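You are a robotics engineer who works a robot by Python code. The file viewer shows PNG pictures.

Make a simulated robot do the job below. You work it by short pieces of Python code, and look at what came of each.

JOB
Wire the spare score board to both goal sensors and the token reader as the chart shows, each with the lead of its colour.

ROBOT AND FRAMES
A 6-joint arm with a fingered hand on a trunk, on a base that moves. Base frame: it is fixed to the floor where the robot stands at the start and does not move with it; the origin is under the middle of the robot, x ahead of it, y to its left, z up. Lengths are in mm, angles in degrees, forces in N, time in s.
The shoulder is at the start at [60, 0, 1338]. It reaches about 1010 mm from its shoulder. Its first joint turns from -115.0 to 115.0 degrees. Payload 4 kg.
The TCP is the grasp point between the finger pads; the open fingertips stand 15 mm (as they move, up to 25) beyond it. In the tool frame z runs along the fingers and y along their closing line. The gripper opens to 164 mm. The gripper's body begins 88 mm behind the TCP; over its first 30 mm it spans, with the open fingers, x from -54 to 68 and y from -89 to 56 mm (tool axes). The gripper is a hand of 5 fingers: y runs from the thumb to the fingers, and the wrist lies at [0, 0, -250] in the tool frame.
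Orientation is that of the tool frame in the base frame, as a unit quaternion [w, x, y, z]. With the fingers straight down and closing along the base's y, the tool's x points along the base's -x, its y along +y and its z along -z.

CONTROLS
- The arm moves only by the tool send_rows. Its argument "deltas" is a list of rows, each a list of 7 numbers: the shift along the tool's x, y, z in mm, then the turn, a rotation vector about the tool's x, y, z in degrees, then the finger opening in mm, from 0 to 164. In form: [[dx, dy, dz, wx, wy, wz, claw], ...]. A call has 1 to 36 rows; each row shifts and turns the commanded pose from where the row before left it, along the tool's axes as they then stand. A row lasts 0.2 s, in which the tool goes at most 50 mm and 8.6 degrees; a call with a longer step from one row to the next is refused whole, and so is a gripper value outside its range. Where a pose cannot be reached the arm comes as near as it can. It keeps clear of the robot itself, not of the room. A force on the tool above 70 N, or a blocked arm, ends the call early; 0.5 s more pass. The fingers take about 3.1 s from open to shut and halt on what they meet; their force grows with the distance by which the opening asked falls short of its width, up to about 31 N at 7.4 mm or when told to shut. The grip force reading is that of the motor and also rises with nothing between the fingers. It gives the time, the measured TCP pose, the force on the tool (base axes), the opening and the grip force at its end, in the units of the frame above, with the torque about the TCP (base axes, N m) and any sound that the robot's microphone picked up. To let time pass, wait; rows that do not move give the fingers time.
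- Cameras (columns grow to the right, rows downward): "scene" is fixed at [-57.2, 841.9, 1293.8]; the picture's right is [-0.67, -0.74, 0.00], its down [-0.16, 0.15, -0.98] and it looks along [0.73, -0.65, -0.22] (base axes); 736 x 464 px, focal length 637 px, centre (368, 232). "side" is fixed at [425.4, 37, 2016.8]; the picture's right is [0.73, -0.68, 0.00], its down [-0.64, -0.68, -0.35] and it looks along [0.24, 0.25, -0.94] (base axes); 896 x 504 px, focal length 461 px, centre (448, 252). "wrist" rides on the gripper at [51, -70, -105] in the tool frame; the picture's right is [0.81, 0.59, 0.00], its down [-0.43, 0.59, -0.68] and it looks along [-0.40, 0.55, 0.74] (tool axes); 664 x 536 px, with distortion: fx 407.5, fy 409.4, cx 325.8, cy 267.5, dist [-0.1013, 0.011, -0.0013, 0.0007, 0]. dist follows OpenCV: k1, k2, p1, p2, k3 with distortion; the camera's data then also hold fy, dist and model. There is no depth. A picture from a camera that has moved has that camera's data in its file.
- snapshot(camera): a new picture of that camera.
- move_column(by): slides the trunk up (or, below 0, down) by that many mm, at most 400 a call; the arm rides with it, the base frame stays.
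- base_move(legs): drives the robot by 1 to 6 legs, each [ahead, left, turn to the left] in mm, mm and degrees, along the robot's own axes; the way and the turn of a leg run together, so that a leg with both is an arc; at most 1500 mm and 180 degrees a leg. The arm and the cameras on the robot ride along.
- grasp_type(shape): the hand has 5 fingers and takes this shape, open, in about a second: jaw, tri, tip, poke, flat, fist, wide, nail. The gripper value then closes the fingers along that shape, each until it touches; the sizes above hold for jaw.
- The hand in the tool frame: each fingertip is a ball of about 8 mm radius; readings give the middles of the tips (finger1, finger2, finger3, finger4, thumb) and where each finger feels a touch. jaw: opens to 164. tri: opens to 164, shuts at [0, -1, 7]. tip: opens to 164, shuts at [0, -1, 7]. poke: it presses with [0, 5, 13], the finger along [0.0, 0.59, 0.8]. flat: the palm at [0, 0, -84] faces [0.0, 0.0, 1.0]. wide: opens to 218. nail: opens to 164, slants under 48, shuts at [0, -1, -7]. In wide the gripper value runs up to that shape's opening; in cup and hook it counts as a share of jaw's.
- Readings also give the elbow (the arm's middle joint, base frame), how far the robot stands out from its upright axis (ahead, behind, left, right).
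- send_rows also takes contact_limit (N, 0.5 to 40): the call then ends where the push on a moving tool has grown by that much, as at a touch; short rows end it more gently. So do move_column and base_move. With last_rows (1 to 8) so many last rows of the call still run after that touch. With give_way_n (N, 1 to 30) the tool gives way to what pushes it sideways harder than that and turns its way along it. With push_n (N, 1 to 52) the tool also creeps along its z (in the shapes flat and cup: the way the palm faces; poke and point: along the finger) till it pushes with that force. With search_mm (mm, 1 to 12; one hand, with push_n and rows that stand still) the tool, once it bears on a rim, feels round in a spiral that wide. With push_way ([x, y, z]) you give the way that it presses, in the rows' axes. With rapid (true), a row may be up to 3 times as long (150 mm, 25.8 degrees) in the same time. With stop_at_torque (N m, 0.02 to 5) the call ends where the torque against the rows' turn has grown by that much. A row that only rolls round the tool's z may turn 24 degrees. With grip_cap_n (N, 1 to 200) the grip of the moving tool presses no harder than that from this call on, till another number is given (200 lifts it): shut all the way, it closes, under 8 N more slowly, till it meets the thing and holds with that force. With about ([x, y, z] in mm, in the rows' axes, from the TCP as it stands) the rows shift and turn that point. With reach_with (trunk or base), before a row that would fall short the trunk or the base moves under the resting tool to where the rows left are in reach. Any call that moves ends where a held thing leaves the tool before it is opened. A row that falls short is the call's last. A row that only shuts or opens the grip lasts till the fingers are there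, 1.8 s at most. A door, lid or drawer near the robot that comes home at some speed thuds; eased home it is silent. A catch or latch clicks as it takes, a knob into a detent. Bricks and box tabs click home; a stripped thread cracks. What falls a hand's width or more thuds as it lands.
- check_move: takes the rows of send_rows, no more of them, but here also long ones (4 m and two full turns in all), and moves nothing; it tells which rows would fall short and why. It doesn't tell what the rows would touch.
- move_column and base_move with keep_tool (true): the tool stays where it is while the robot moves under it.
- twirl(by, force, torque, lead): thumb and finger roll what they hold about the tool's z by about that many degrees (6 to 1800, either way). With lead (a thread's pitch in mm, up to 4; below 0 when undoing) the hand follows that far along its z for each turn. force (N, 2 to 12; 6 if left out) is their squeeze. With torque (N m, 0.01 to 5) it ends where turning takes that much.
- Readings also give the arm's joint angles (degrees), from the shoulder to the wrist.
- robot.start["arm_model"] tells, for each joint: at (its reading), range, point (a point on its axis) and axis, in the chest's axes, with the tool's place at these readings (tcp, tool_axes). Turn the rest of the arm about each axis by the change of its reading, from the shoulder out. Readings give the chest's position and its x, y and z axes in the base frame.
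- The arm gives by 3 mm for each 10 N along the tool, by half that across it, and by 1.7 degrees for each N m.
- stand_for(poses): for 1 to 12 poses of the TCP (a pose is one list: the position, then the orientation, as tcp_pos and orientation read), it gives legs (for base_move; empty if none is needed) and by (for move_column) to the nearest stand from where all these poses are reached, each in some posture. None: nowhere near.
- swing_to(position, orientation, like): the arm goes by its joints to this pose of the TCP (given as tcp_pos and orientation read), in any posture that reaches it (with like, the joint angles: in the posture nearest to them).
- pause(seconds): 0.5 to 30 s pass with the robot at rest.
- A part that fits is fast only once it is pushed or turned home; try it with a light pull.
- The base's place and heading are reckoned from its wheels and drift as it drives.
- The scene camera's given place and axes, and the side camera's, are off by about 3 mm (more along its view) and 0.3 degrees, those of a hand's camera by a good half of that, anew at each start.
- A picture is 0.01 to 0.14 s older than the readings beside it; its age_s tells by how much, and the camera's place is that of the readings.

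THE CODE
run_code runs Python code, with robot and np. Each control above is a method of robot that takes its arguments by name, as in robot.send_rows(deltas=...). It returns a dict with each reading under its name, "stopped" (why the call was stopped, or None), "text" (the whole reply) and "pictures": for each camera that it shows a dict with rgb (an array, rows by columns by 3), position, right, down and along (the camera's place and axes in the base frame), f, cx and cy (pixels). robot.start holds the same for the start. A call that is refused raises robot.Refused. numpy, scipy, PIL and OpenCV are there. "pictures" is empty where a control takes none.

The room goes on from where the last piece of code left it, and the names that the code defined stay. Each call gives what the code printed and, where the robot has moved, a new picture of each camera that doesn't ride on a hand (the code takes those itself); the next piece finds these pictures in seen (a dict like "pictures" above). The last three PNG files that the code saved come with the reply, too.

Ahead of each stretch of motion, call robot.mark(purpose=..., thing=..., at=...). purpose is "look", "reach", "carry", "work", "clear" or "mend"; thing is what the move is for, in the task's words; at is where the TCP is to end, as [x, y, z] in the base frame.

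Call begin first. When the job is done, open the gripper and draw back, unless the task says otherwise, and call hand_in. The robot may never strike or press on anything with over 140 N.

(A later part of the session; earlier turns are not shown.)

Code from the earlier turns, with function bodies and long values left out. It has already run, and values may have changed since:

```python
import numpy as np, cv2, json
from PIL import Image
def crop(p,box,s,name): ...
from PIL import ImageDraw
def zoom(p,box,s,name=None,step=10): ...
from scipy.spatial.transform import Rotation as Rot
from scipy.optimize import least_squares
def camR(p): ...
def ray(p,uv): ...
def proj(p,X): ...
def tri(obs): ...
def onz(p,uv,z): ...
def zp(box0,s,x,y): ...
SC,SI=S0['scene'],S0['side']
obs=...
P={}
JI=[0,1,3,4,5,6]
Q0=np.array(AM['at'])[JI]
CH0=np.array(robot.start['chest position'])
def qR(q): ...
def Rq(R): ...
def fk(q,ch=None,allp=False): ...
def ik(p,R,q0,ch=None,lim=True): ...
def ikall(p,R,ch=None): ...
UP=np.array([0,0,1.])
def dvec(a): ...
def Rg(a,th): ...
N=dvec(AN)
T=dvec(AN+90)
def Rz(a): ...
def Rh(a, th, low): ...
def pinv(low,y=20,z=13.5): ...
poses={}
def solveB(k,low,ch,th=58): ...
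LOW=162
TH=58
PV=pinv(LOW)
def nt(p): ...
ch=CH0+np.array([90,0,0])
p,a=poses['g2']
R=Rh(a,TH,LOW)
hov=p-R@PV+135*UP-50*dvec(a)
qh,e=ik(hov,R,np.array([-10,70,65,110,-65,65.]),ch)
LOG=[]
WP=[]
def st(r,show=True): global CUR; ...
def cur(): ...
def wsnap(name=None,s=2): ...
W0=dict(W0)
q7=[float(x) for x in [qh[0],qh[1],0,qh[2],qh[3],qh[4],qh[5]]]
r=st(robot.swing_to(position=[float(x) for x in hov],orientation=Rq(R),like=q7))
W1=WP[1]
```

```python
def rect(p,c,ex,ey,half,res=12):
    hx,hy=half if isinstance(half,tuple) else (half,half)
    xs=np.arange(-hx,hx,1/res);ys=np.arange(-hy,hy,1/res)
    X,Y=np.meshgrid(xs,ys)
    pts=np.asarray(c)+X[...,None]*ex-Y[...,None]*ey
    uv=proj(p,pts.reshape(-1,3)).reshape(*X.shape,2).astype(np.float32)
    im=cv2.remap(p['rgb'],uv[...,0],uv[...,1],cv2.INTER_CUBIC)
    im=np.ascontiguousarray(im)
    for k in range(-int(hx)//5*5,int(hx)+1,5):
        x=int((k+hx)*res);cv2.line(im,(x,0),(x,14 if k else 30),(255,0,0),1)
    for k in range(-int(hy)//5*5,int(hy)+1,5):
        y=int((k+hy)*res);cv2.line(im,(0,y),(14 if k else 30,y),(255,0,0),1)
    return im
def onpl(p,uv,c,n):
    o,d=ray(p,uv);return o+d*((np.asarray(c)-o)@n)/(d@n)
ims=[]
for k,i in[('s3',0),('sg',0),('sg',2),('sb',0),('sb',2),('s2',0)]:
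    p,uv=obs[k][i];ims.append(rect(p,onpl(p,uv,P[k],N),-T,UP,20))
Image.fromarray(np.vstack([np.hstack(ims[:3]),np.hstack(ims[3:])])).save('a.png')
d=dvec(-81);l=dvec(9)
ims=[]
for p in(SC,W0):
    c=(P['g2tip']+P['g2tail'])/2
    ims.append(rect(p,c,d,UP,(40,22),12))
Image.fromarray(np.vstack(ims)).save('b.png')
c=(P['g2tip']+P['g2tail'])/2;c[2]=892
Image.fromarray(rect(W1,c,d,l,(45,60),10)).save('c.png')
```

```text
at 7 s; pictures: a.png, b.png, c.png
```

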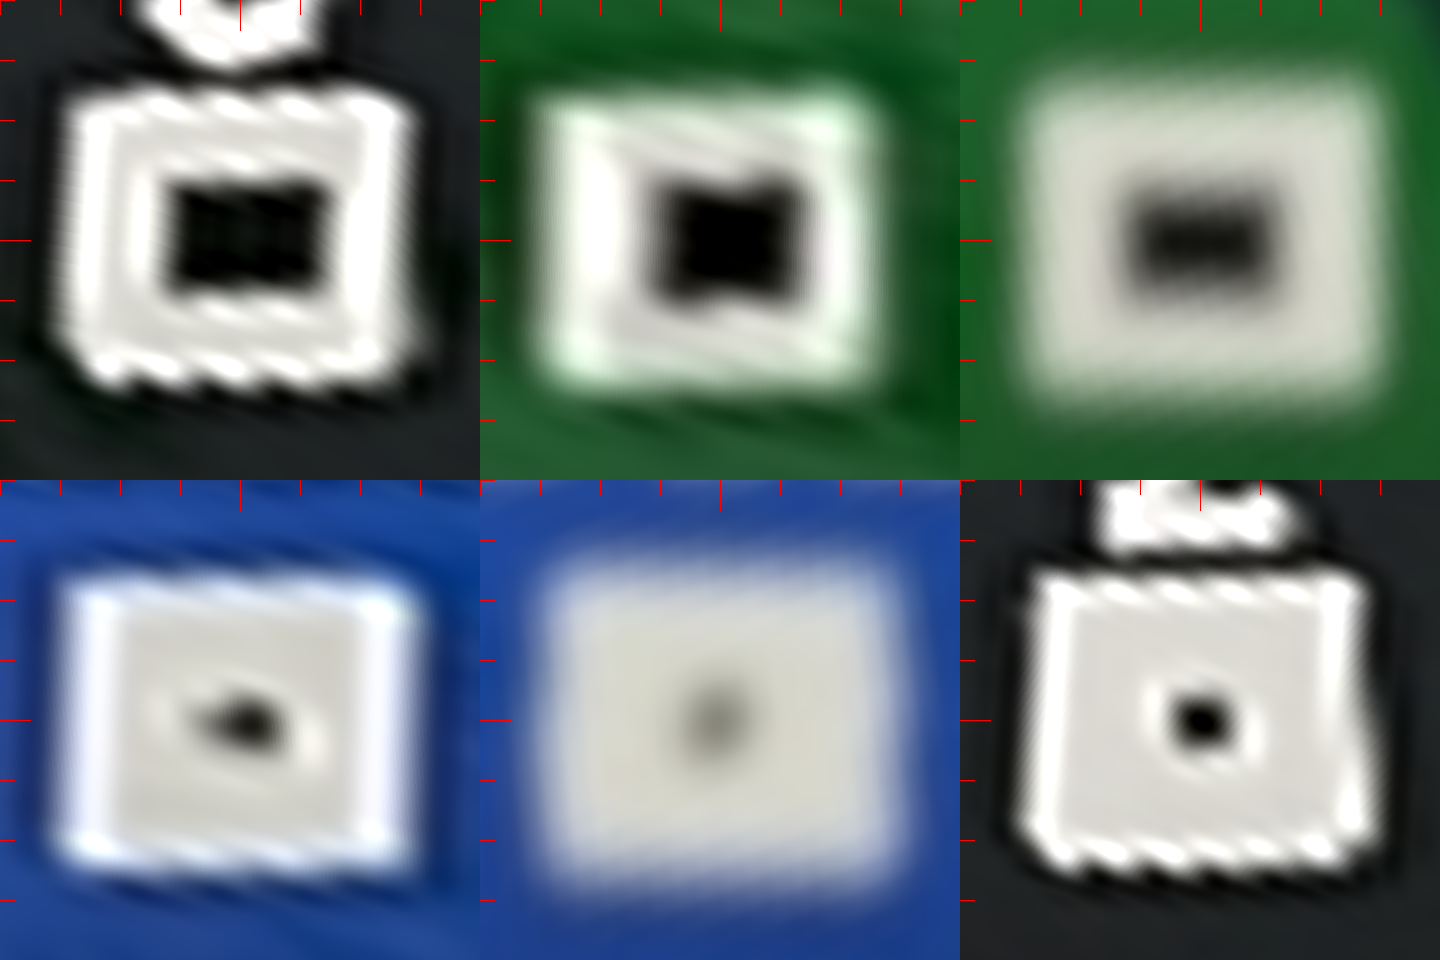

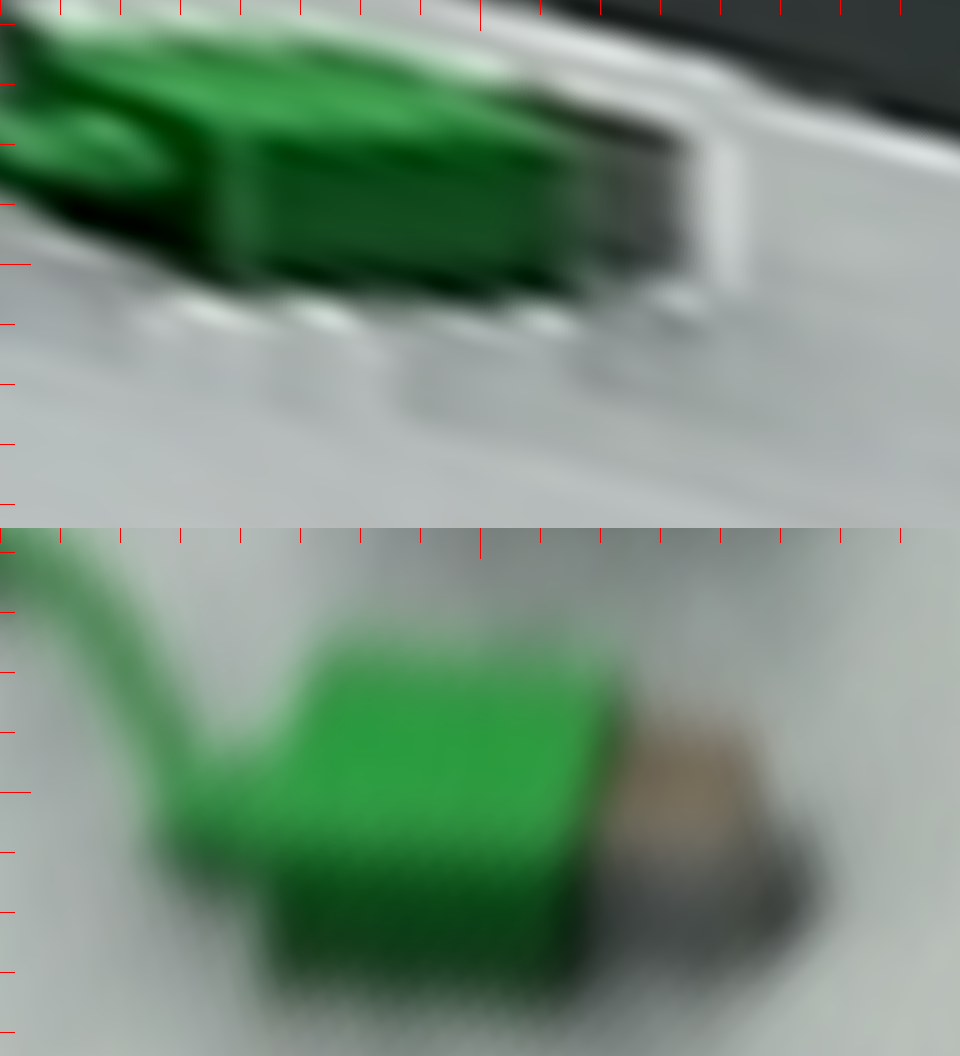

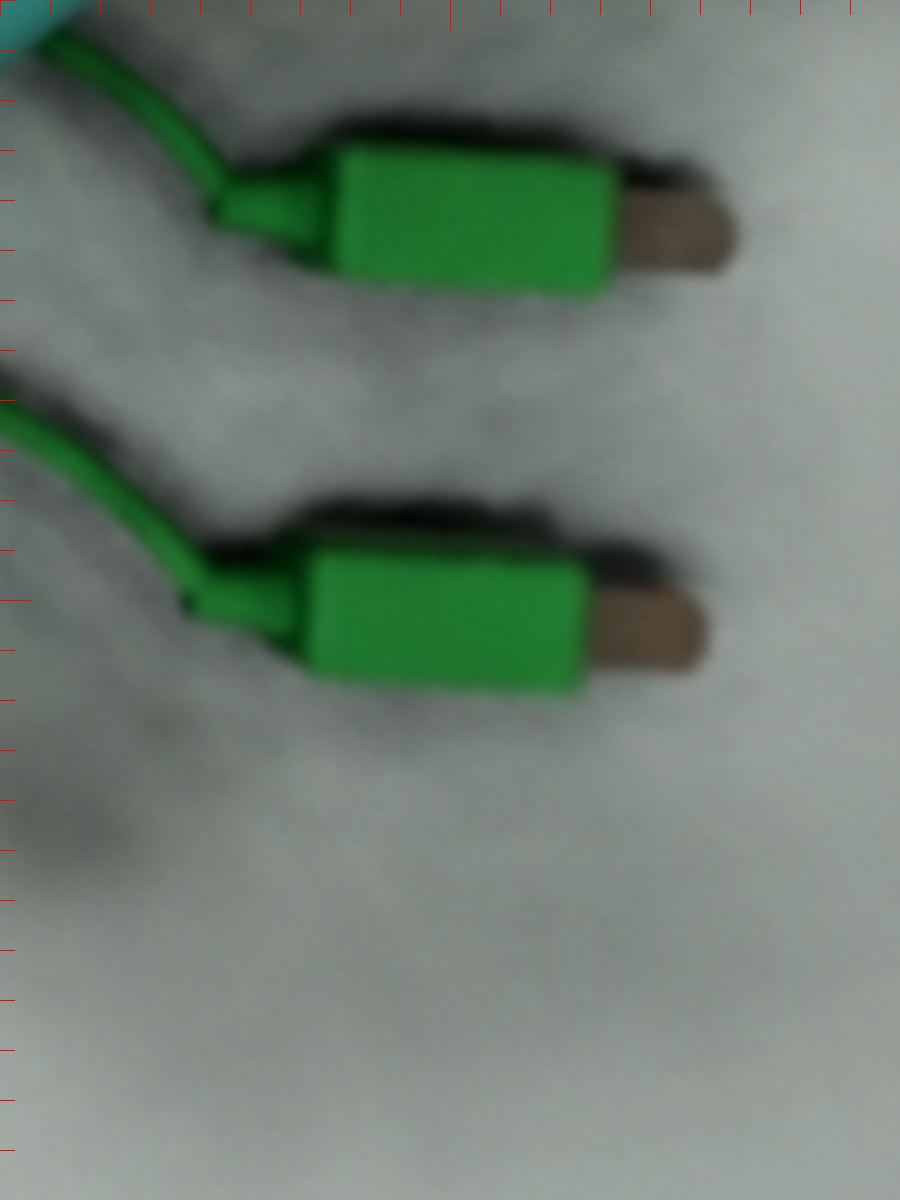

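```python
def rot(ax,deg): return Rot.from_rotvec(np.asarray(ax,float)/np.linalg.norm(ax)*np.radians(deg)).as_matrix()
def Rplug(a): return np.c_[dvec(a),dvec(a+90),UP]
def Rpick(a,th,psi=0,rho=0): return rot(dvec(a),-rho)@Rh(a-psi,th,LOW)
CH=np.array(CUR['chest position'])
def qnow(): return np.array(CUR['joint angles'])[JI]
a2=-83.0
R=Rpick(a2,56,7,4);Rrel=Rplug(a2).T@R
print('body centre in plug frame',Rrel@(np.array([0,0,-88])-PV))
Rins=np.c_[N,UP,-T]@Rrel
for k in('s3','sg'):
    p=P[k]-22*N-Rins@PV
    print(k,'body',nt(p+Rins@[0,0,-88]),'wrist',nt(p+Rins@[0,0,-250]),'cam',nt(p+Rins@[51,-70,-105]))
    for dz in(0,-60,-150):
        for q,ok in ikall(p,Rins,CH+dz*UP):print('   ',dz,q,ok)
# plug top-face corners in W1
cs=[(790,490),(930,578),(775,860),(638,782)]
for z in(890,892,894):
    C=np.array([onz(W1,zp((160,140),9,*c),z) for c in cs]);m=C.mean(0);dd=(C[0]+C[1]-C[2]-C[3])/2
    print(z,m,np.degrees(np.arctan2(dd[1],dd[0])),np.linalg.norm(dd),np.linalg.norm(C[0]-C[1]))
for k,uv,uv2 in[('post_r_top_front',zp((170,210),7,950,150),zp((340,130),4.5,1045,515)),('post_l_top_front',zp((170,210),7,795,208),zp((340,130),4.5,893,462))]:
    X,r=tri([(SC,uv),(SI,uv2)]);print(k,nt(X),r)
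for k,uv in[('shelf foot',(291,61)),('shelf foot2',(467,150))]: print(k,nt(onz(W1,uv,0)))
zoom(W1,(290,340,360,480),8,'a.png')
print(proj(W1,W1['tcp']+W1['R']@W1['tips'][2]))
```

```text
body centre in plug frame [-72.42  13.99  72.54]
s3 body [763.43 -83.52 943.12] wrist [ 630.13 -172.74  965.77] cam [ 794.56 -147.7   995.1 ]
    0 [  -8.07   82.6    81.54  -50.37  -71.51 -149.15] True
    0 [ -8.08  82.61  81.52 129.64  71.51  30.86] True
    -60 [  -8.07   73.24   90.02  -50.6   -70.95 -148.43] True
    -60 [ -8.08  73.24  90.01 129.4   70.94  31.59] True
    -150 [  -8.07   59.85   99.64  -51.68  -68.58 -145.3 ] True
    -150 [ -8.08  59.85  99.62 128.32  68.57  34.72] True
sg body [ 763.46 -405.77  940.26] wrist [ 630.16 -495.    962.91] cam [ 794.59 -469.95  992.24]
    0 [  20.31  107.35   22.99  -87.06  -74.09 -111.18] True
    0 [ 20.31 107.38  22.92  92.94  74.08  68.87] True
    -60 [  20.31   91.52   44.91  -85.34  -74.49 -117.49] True
    -60 [20.31 91.53 44.89 94.66 74.49 62.53] True
    -150 [  20.32   76.81   59.78  -85.3   -74.51 -117.66] True
    -150 [20.31 76.82 59.76 94.7  74.5  62.36] True
890 [796.64 -79.12 890.  ] -84.66182530939736 27.88667344951067 13.273633222886945
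892 [796.9  -78.23 892.  ] -84.66182530939744 27.679875722780906 13.175200644296595
894 [797.15 -77.35 894.  ] -84.6618253093974 27.473077996051103 13.076768065706469
post_r_top_front [ 889.58 -215.8  1025.14] [ 3.18  1.21 -0.11 -4.12]
post_l_top_front [ 885.06 -133.35 1026.62] [ 3.45  1.39 -0.23 -4.84]
shelf foot [  409.8  -1293.22     0.  ]
shelf foot2 [ -484.27 -1301.87     0.  ]
[328.06 372.16]
at 7 s; pictures: a.png
```

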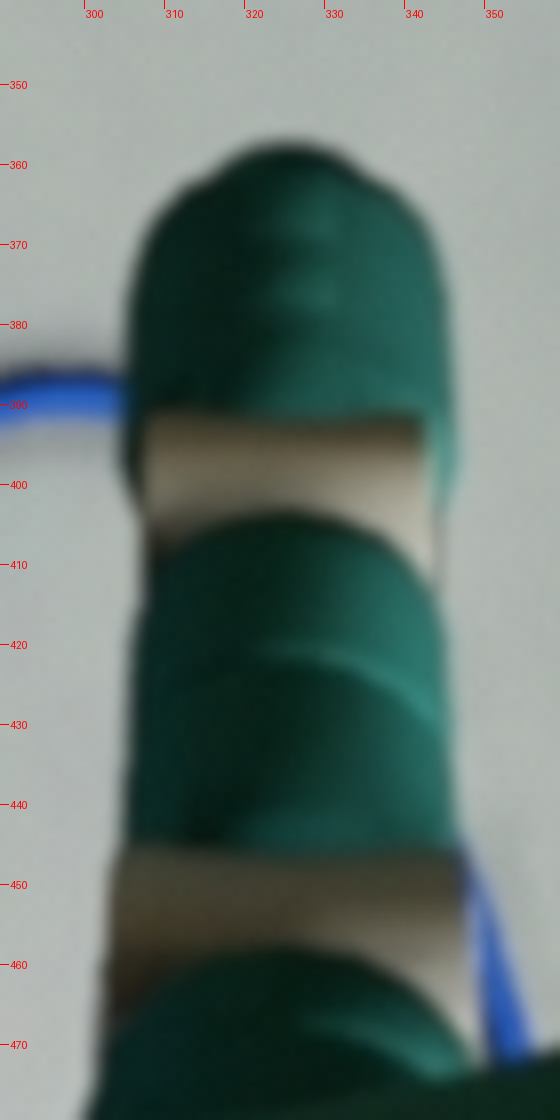

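```python
from scipy.spatial.transform import Slerp
CMD=[hov.copy(),Rh(poses['g2'][1],TH,LOW),164.]
def mkrows(path,start=None):
    p,R=(CMD[0],CMD[1]) if start is None else start
    rows=[]
    for (p2,R2,w2) in path:
        rows.append([float(x) for x in np.r_[R.T@(p2-p),np.degrees(Rot.from_matrix(R.T@R2).as_rotvec()),w2]]);p,R=p2,R2
    return rows
def ease(n):
    s=np.arange(1,n+1)/n; return s-np.sin(2*np.pi*s)/(2*np.pi)*0.6
def seg(p2,R2,w2,n=None,start=None,v=35,wv=6,dw=10):
    p,R,w=CMD if start is None else start
    ang=np.degrees(Rot.from_matrix(R.T@R2).magnitude())
    if n is None: n=int(max(1,np.ceil(np.linalg.norm(p2-p)*1.6/v),np.ceil(ang*1.6/wv),np.ceil(abs(w2-w)/dw)))
    sl=Slerp([0,1],Rot.from_matrix([R,R2]))
    return [(p+(p2-p)*s,sl(min(s,1)).as_matrix(),w+(w2-w)*(i+1)/n) for i,s in enumerate(ease(n))]
def go(path,show=True,**kw):
    rows=mkrows(path);r=robot.send_rows(deltas=rows,**kw);st(r,show)
    if r['stopped'] is None and 'push_n' not in kw: CMD[:]=[path[-1][0].copy(),path[-1][1].copy(),path[-1][2]]
    else:
        p,R=cur();CMD[:]=[p,R,path[-1][2]]
    if show:
        p,R=cur();print('  err',p-path[-1][0],np.degrees(Rot.from_matrix(R@path[-1][1].T).as_rotvec()),'tips',r['fingertips'])
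        known=('clock','tcp_pos','orientation','ft_force','torque','width','finger_force','shape','fingertips','joint angles','elbow','trunk travel','robot x','stands out','chest')
        for l in r['text'].split('\n'):
            if not l.startswith(known): print('  >>',l)
    return r
def mark(purpose,thing,p): robot.mark(purpose=purpose,thing=thing,at=[float(x) for x in p])
a2=-84.3;c2=np.array([796.9,-78.2,886.]);pin2=c2-7*dvec(a2);pin2[2]=888
R2=Rpick(a2,56,7,4)
tgt=pin2-R2@PV+45*UP-8*dvec(a2)
mark('reach','green lead, first plug',pin2-R2@PV)
r=go(seg(tgt,R2,48,n=12))
w=wsnap('w.png')
```

```text
t 10.2 tcp [797.8, -63.4, 957.8] nt [ 717.2  -355.14  957.8 ] F [-0.4, -0.2, -0.4] M [0.01, 0.04, 0.0] w 51.1 gf 0.0 stop None
  q [-12.1, 82.5, 0.0, 50.9, 124.9, -78.1, 57.8] chest [92.9, 3.3, 1336.9]
  err [ 0.71 -0.3   0.73] [-0.25  0.12 -0.07] tips [[33.0, -11.0, 6.3], [20.3, 27.0, 5.6], [-20.8, 26.3, 6.4], [-33.0, -11.0, 6.3], [0.2, -32.5, 6.1]]
  >> joints allow a turn about the tool's z of: [110.0, -230.0]
wrist pic 2
at 10 s; pictures: scene, side, w.png
```

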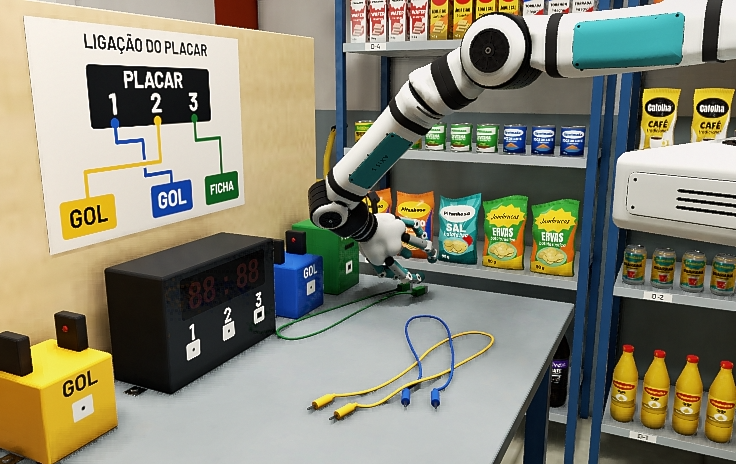

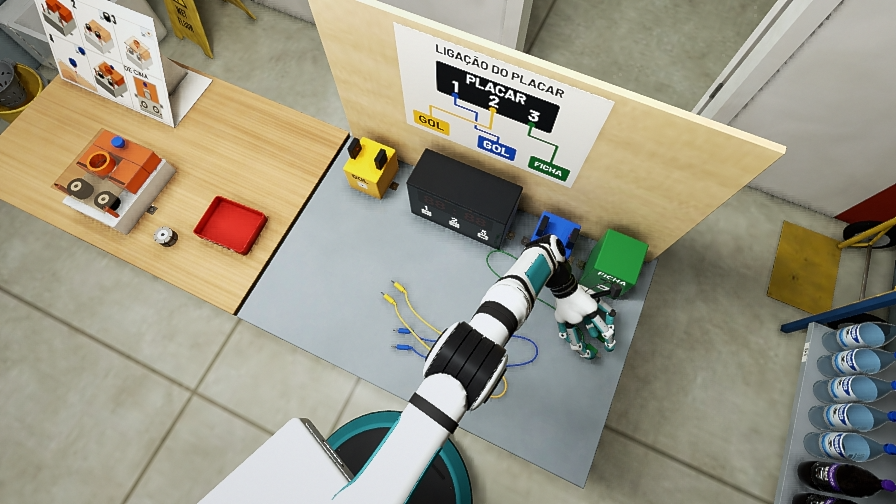

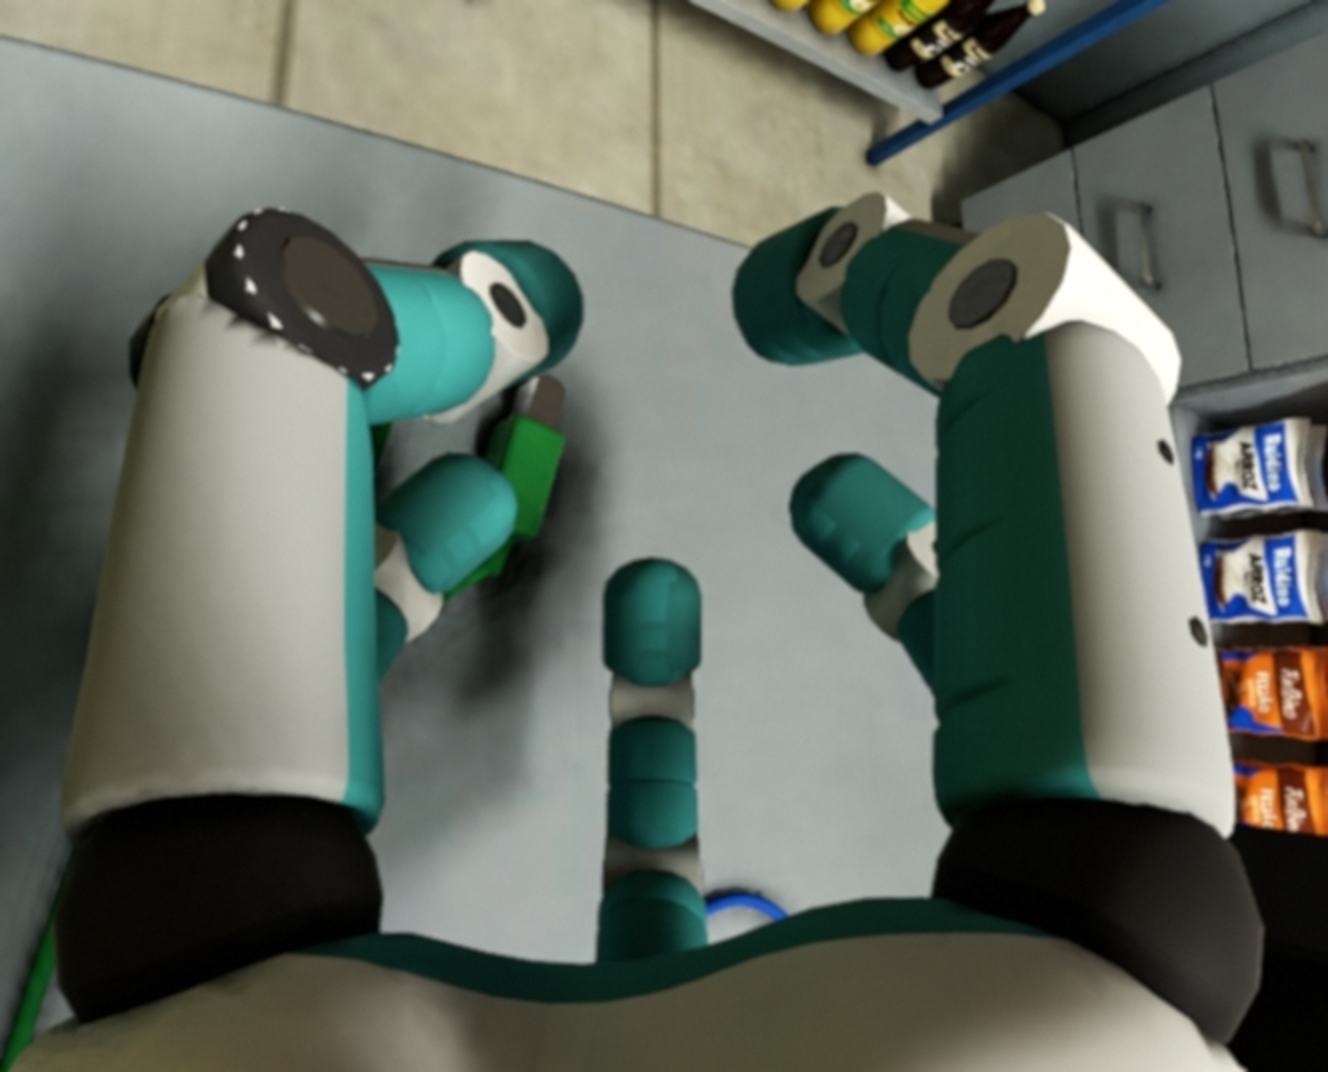

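```python
W2=WP[2]
print((W2['position']-W2['tcp'])@W2['R'])
CT=dict(W2);CT['position']=np.array([51.,-70.2,-105.]);Rc=np.array([[0.809,0.5878,0],[-0.4315,0.5939,-0.679],[-0.3991,0.5493,0.7341]]);CT['right'],CT['down'],CT['along']=Rc
def fingerpt(az,uv,off):
    er=dvec(az);et=dvec(az+90);X=onpl(CT,uv,et*off,et);return np.array([X@er,X[2]])
for off in(9,10,11):
  print(off,'thumb mid',fingerpt(-90,(330/2,287/2),off),'dist',fingerpt(-90,(507/2,305/2),off),'| f1 mid',fingerpt(-18,(983/2,294/2),-off),'dist',fingerpt(-18,(838/2,244/2),-off))
  print('   open: thumb mid',fingerpt(-90,(187/2,205/2),off),'f1 mid',fingerpt(-18,(1136/2,211/2),-off))
print(proj(CT,W2['tips'])*2)
zoom(seen['scene'],(350,205,450,305),11,'a.png')
zoom(seen['side'],(545,270,630,370),11,'b.png')
zoom(W2,(170,170,420,440),4.5,'c.png',20)
```

```text
[  50.27  -68.34 -104.08]
9 thumb mid [ 61.21 -38.06] dist [ 42.79 -12.71] | f1 mid [ 61.51 -39.95] dist [50.91 -9.62]
   open: thumb mid [ 73.55 -43.9 ] f1 mid [ 74.03 -46.17]
10 thumb mid [ 61.43 -39.65] dist [ 43.44 -14.91] | f1 mid [ 61.72 -41.5 ] dist [ 51.37 -11.89]
   open: thumb mid [ 73.47 -45.35] f1 mid [ 73.94 -47.57]
11 thumb mid [ 61.64 -41.25] dist [ 44.1  -17.11] | f1 mid [ 61.92 -43.04] dist [ 51.83 -14.16]
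   open: thumb mid [ 73.39 -46.81] f1 mid [ 73.85 -48.98]
[[786.26 316.72]
 [830.07 512.06]
 [644.81 598.33]
 [469.71 511.97]
 [526.76 328.68]]
at 10 s; pictures: a.png, b.png, c.png
```

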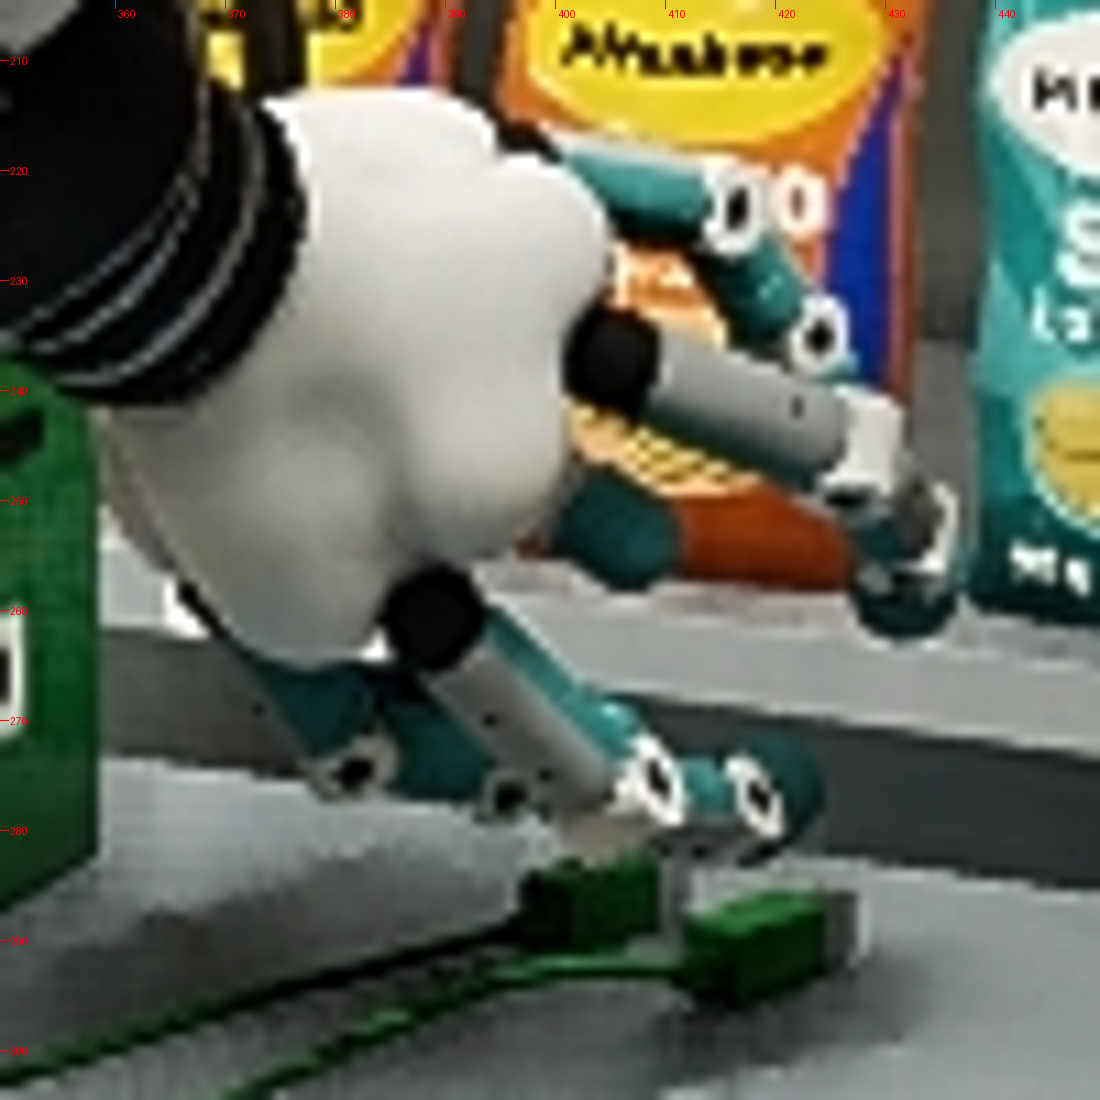

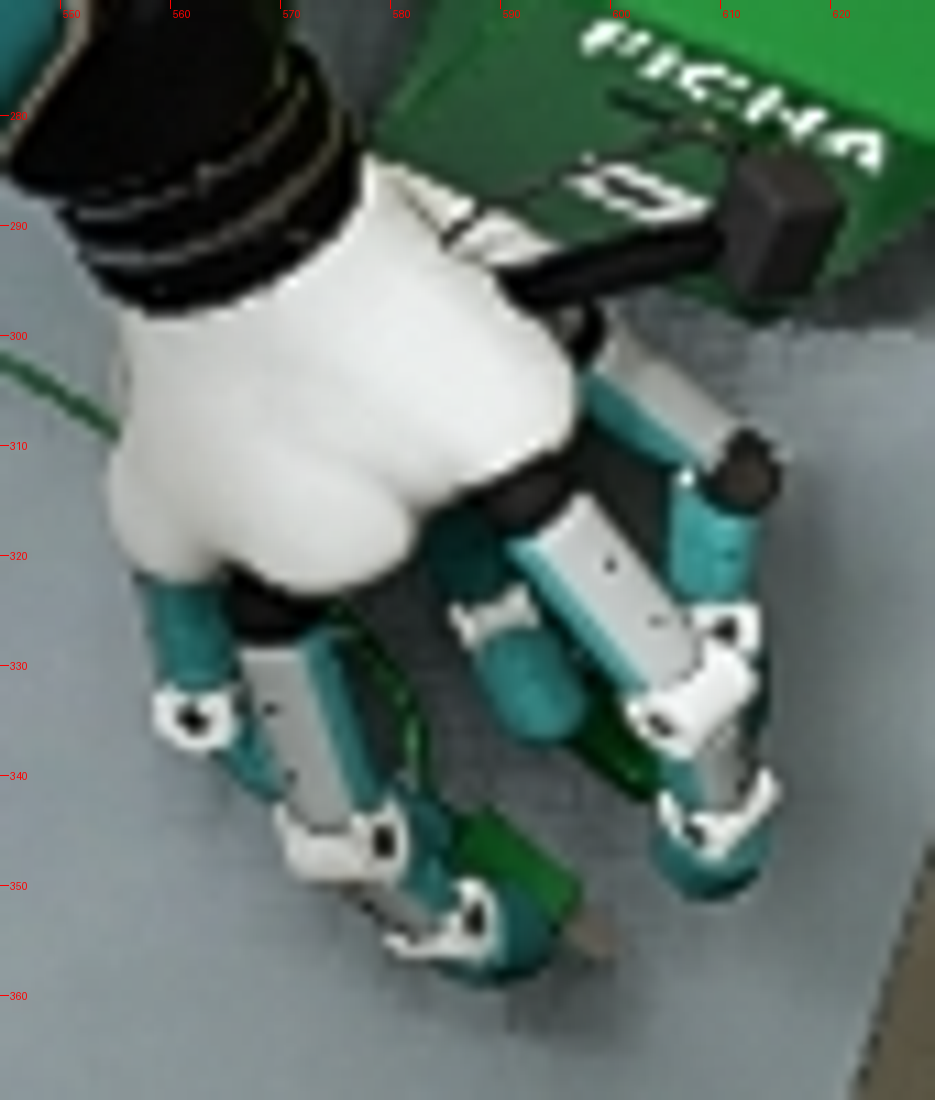

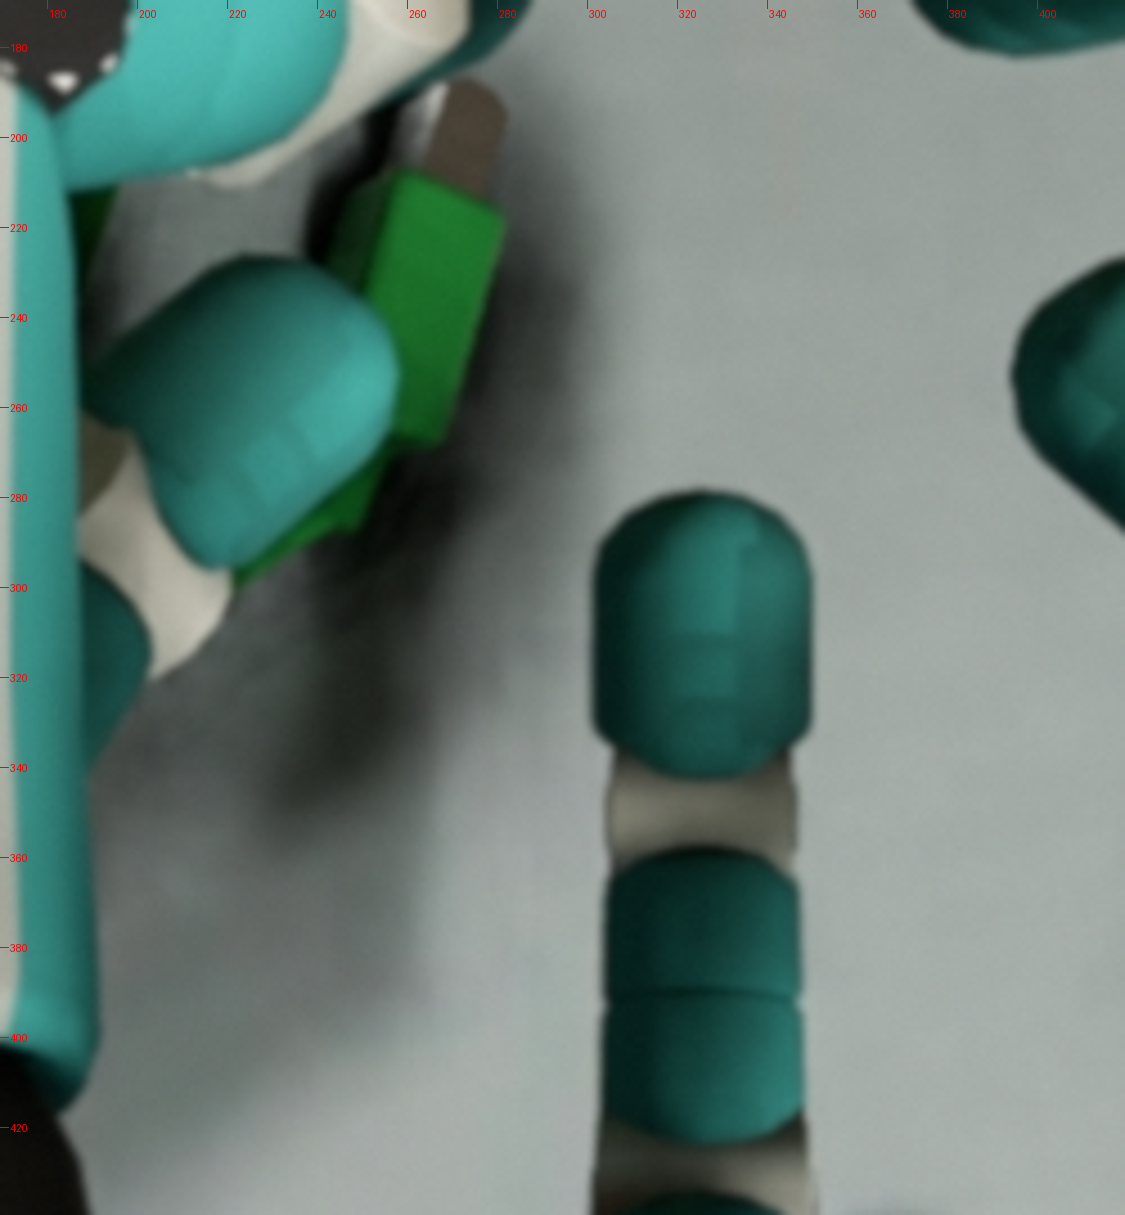

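```python
from scipy.ndimage import map_coordinates,gaussian_filter
MOUNT=np.array([51.,-70.,-105.])
print('cam vs commanded',(W2['position']-tgt)@R2,(W1['position']-hov)@Rh(poses['g2'][1],TH,LOW))
print((camR(W2)@R2).round(4).tolist())
def edgepts(rgb,c,angs,r0,r1,ch=0,sign=1):
    g=gaussian_filter(rgb[...,ch].astype(float) if isinstance(ch,int) else ch,0.6);out=[]
    for a in np.radians(angs):
        rr=np.arange(r0,r1,0.1);v=map_coordinates(g,[c[1]+rr*np.sin(a),c[0]+rr*np.cos(a)],order=3)
        i=np.argmax(sign*np.gradient(v));out.append([c[0]+rr[i]*np.cos(a),c[1]+rr[i]*np.sin(a)])
    return np.array(out)
def fitsph(cam,pts,X0,R=None):
    rays=[ray(cam,u) for u in pts]
    def f(x):
        return np.array([np.linalg.norm(np.cross(x[:3]-o,d))-R for o,d in rays])
    r=least_squares(f,X0,loss='soft_l1',f_scale=0.1);return r.x,np.std(r.fun)
E={}
E[2]=edgepts(W2['rgb'],(326,303),np.arange(180,361,10),18,30)
E[1]=edgepts(W2['rgb'],(421,253),np.arange(135,300,10),20,33)
E[3]=edgepts(W2['rgb'],(231,253),np.r_[np.arange(-130,-60,10)],20,33)
E[3]=np.vstack([E[3],edgepts(W2['rgb'],(231,253),np.arange(-40,45,10),20,33,ch=2,sign=-1)])
for i in E:
    for Rr in(9.4,9.7,10):
        X,s=fitsph(CT,E[i],W2['tips'][i],Rr);print(i,Rr,X,round(s,2),np.hypot(*X[:2]).round(2),np.degrees(np.arctan2(X[1],X[0])).round(1),proj(CT,X))
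    print('   reading',W2['tips'][i],proj(CT,W2['tips'][i]))
im=zoom(W2,(190,210,470,350),5,None,20);d=ImageDraw.Draw(im)
for i in E:
    for u in E[i]: x,y=(u[0]-190+.5)*5,(u[1]-210+.5)*5;d.ellipse([x-2,y-2,x+2,y+2],fill=(255,0,0))
im.save('a.png')
cs=[(398,168),(505,217),(442,445)]
for z in(891,892.5,894):
    C=np.array([onz(W2,zp((170,170),4.5,*c),z) for c in cs]);dd=C[1]-C[2];print(z,C.round(1).tolist(),np.degrees(np.arctan2(dd[1],dd[0])),np.linalg.norm(dd),np.linalg.norm(C[0]-C[1]))
for c1,c2_ in zip([(790,490),(930,578),(775,860)],cs):
    print(tri([(W1,zp((160,140),9,*c1)),(W2,zp((170,170),4.5,*c2_))]))
```

```text
cam vs commanded [  50.27  -69.37 -104.44] [  50.47  -69.55 -104.45]
[[0.8089, 0.588, -0.005], [-0.4362, 0.5943, -0.6756], [-0.3942, 0.5487, 0.7372]]
2 9.4 [-15.67  21.52  -2.07] 0.17 26.62 126.1 [325.73 303.29]
2 9.7 [-17.8   24.44   1.22] 0.18 30.24 126.1 [325.73 303.29]
2 10 [-19.93  27.37   4.5 ] 0.18 33.86 126.1 [325.73 303.29]
   reading [-20.8  26.3   6.4] [322.4  299.16]
1 9.4 [24.91 21.2  -2.18] 0.17 32.71 40.4 [422.94 254.7 ]
1 9.7 [24.07 24.12  1.09] 0.17 34.08 45.0 [422.94 254.69]
1 10 [23.24 27.03  4.37] 0.18 35.65 49.3 [422.94 254.69]
   reading [20.3 27.   5.6] [415.04 256.03]
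3 9.4 [-27.81 -16.89  -1.7 ] 0.51 32.54 -148.7 [229.65 254.14]
3 9.7 [-30.33 -15.19   1.6 ] 0.52 33.92 -153.4 [229.65 254.14]
3 10 [-32.85 -13.49   4.9 ] 0.54 35.51 -157.7 [229.65 254.14]
   reading [-33.  -11.    6.3] [234.86 255.99]
891 [[803.1, -91.3, 891.0], [789.7, -92.6, 891.0], [787.1, -66.0, 891.0]] -84.36421468032053 26.661736781029912 13.4316824627097
892.5 [[803.5, -90.7, 892.5], [790.3, -91.9, 892.5], [787.7, -65.6, 892.5]] -84.36421468032049 26.436679914560905 13.318303038432406
894 [[804.0, -90.1, 894.0], [790.8, -91.3, 894.0], [788.3, -65.2, 894.0]] -84.36421468032043 26.2116230480919 13.204923614155224
(array([805.35, -88.16, 898.42]), array([ 0.03, -0.02, -0.02,  0.02]))
(array([792.69, -89.2 , 898.9 ]), array([-0.13,  0.11,  0.08, -0.08]))
(array([790.14, -63.64, 898.17]), array([ 1.09, -0.61, -0.66,  0.52]))
at 10 s; pictures: a.png
```

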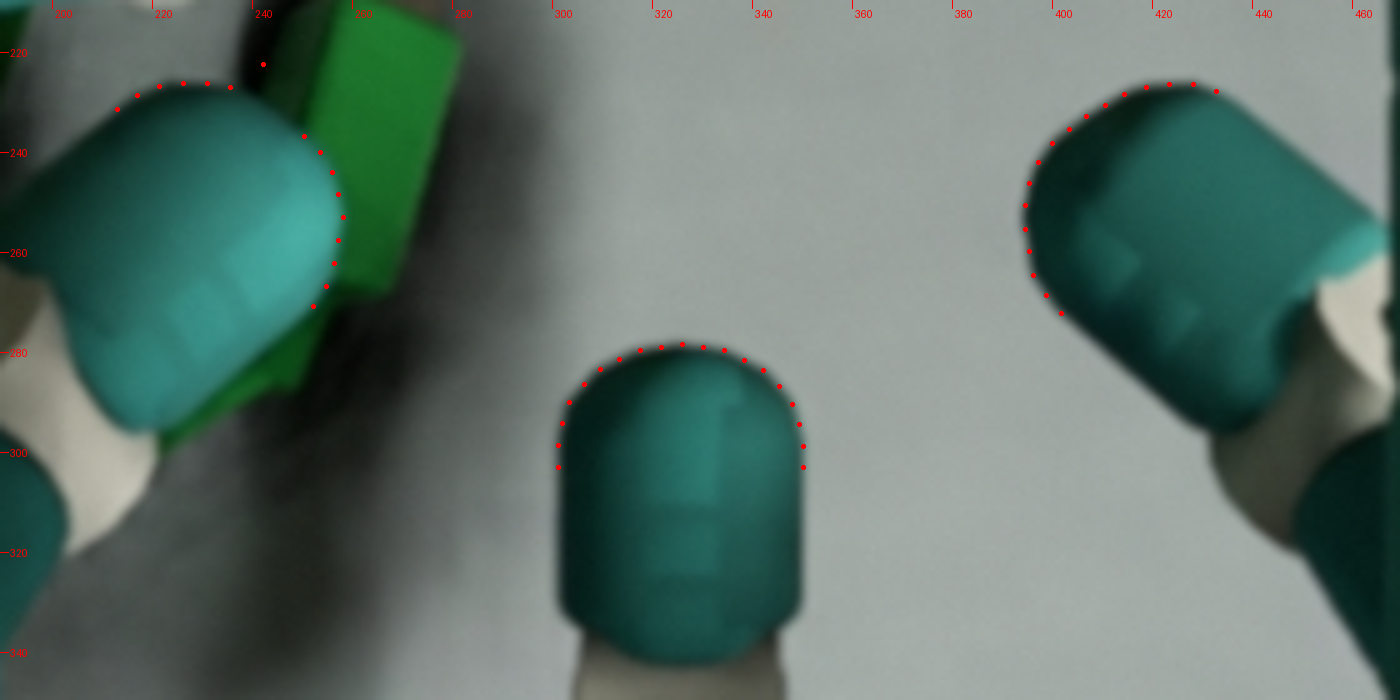

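```python
s_,c_=0.6775,0.7355;e_=dvec(126)
Rc=np.array([dvec(36),e_*c_-UP*s_,e_*s_+UP*c_]);MOUNT=np.array([51.,-70.2,-105.])
CT['right'],CT['down'],CT['along']=Rc;CT['position']=MOUNT
def truepose(w):
    U,_,Vt=np.linalg.svd(camR(w).T@Rc);R=U@Vt;return w['position']-R@MOUNT,R
def pv(w): return pinv(LOW,(8+w/2)*0.809,6.5)
a2=-84.35;c2=np.array([795.7,-77.7,886.]);pin2=c2-7*dvec(a2)
R2=Rpick(a2,53,9,1.5)
tcpg=pin2-R2@pv(34)      # xy of the TCP at the pinch
def attip(tcp,R,w,z):
    t=tcp.copy();t[2]=z-(R@pv(w))[2];return t
pa=attip(tcpg,R2,44,895)
mark('reach','green lead, first plug',attip(tcpg,R2,44,888))
r=go(seg(pa,R2,44,n=6))
w=wsnap()
path=[(pa-UP*(i+1),R2,44) for i in range(10)]
r=go(path,contact_limit=2.5)
w=wsnap('w.png');p,R=truepose(w);print(p,'tipz',(p+w['tips']@R.T)[:,2])
```

```text
t 11.9 tcp [795.9, -78.7, 917.7] nt [ 709.76 -368.64  917.7 ] F [0.1, -0.3, -0.6] M [0.0, -0.01, 0.03] w 42.5 gf 0.1 stop None
  q [-10.3, 85.5, 0.0, 49.4, 126.1, -73.9, 60.7] chest [92.9, 3.1, 1336.9]
  err [ 0.77 -1.05 -0.63] [-0.08  0.01  0.09] tips [[28.2, -9.4, 6.8], [16.8, 23.3, 7.4], [-16.5, 24.5, 6.2], [-28.3, -9.3, 6.7], [0.5, -29.6, 7.2]]
  >> joints allow a turn about the tool's z of: [110.0, -230.0]
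wrist pic 3
t 13.7 tcp [795.8, -77.3, 912.9] nt [ 710.18 -367.31  912.9 ] F [-0.3, 0.8, 2.4] M [0.06, -0.07, -0.01] w 42.5 gf 0.1 stop stopped in row 7: the force on the tool changed by as much as was asked; the commanded pose now lies on the row's line, as far along as the tool got
  q [-10.3, 86.2, 0.0, 48.5, 126.2, -73.8, 60.7] chest [92.6, 3.2, 1336.9]
  err [0.67 0.35 4.57] [-0.06 -0.16  0.1 ] tips [[28.2, -9.4, 6.8], [16.8, 23.3, 7.4], [-16.5, 24.5, 6.2], [-28.3, -9.3, 6.7], [0.5, -29.6, 7.2]]
  >> touch: [-, -, -, [-49.9, -13.2, -2.9], -]
  >> joints allow a turn about the tool's z of: [110.0, -230.0]
  >> stopped in row 7: the force on the tool changed by as much as was asked; the commanded pose now lies on the row's line, as far along as the tool got
wrist pic 4
[794.01 -77.76 913.63] tipz [933.39 916.85 891.68 889.96 916.42]
at 14 s; pictures: scene, side, w.png
```

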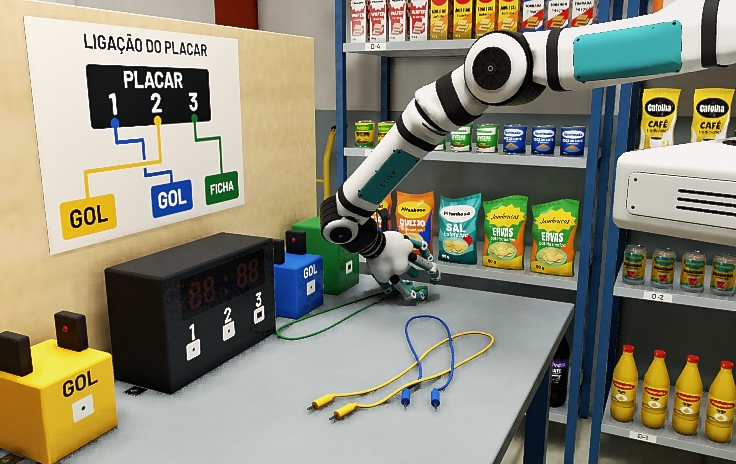

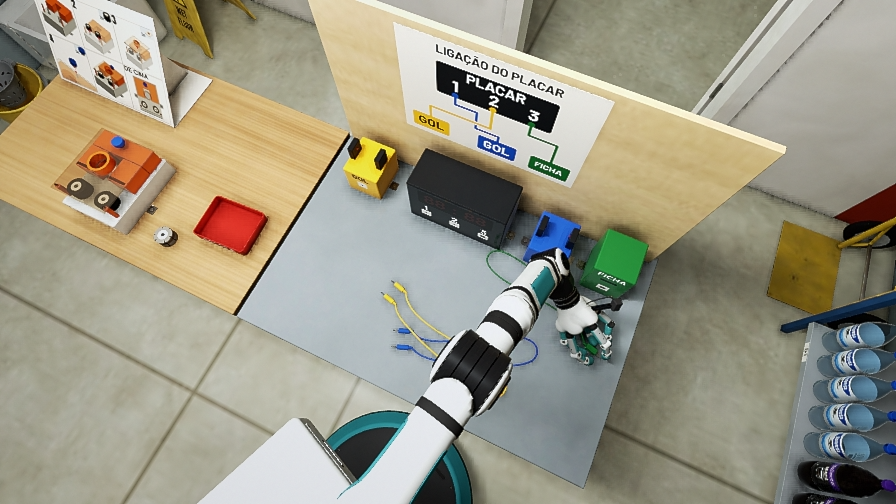

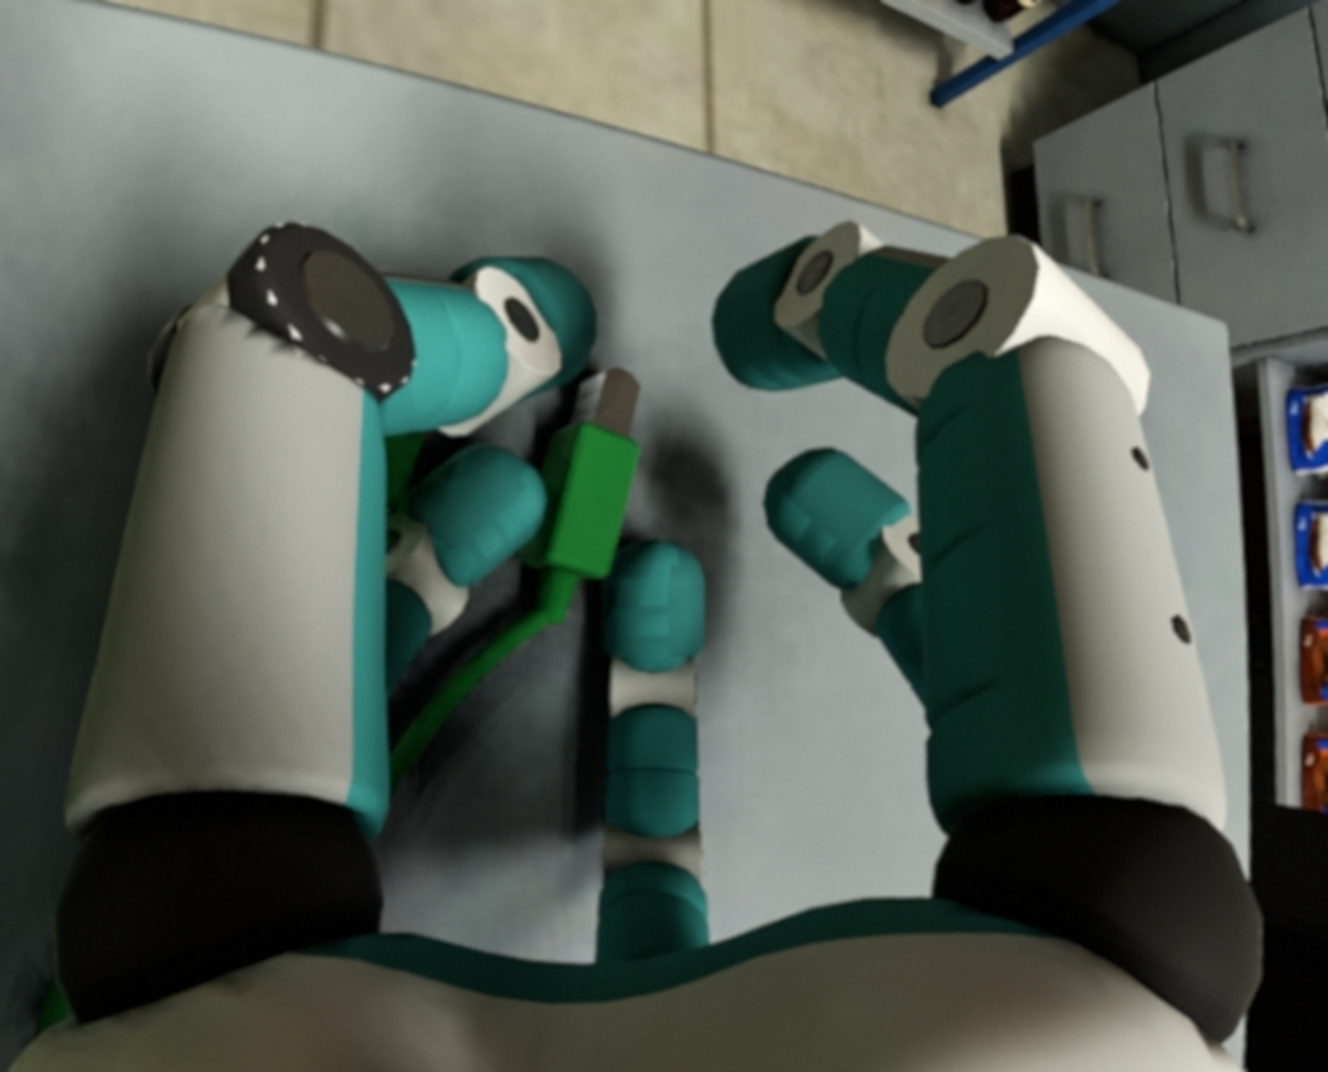

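```python
W4=WP[4];p,R=truepose(W4)
print('table z',(p+R@np.array([-49.9,-13.2,-2.9]))[2])
zoom(W4,(220,170,370,330),7,'a.png')
def rectplug(w,c,a,z,name):
    c=np.array([c[0],c[1],z]);im=rect(w,c,dvec(a),dvec(a+90),(45,32),12)
    p,R=truepose(w)
    for i in(2,3):
        for rr,col in((np.hypot(*w['tips'][i][:2]),(255,255,0)),(25,(255,0,255))):
            t=p+R@(dvec(126 if i==2 else 198)*rr+6.7*UP)-c
            cv2.circle(im,(int((t@dvec(a)+45)*12),int((32-t@dvec(a+90))*12)),96,col,1)
            print(i,round(rr,1),round(t@dvec(a),1),round(t@dvec(a+90),1),round(t[2]+z,1))
    Image.fromarray(im).save(name)
rectplug(W4,c2,a2,893.5,'b.png')
```

```text
table z 879.967911142224
2 29.5 -11.7 -17.9 890.9
2 25 -9.1 -15.6 893.7
3 29.8 -6.4 16.5 889.9
3 25 -4.5 13.4 893.1
at 14 s; pictures: a.png, b.png
```

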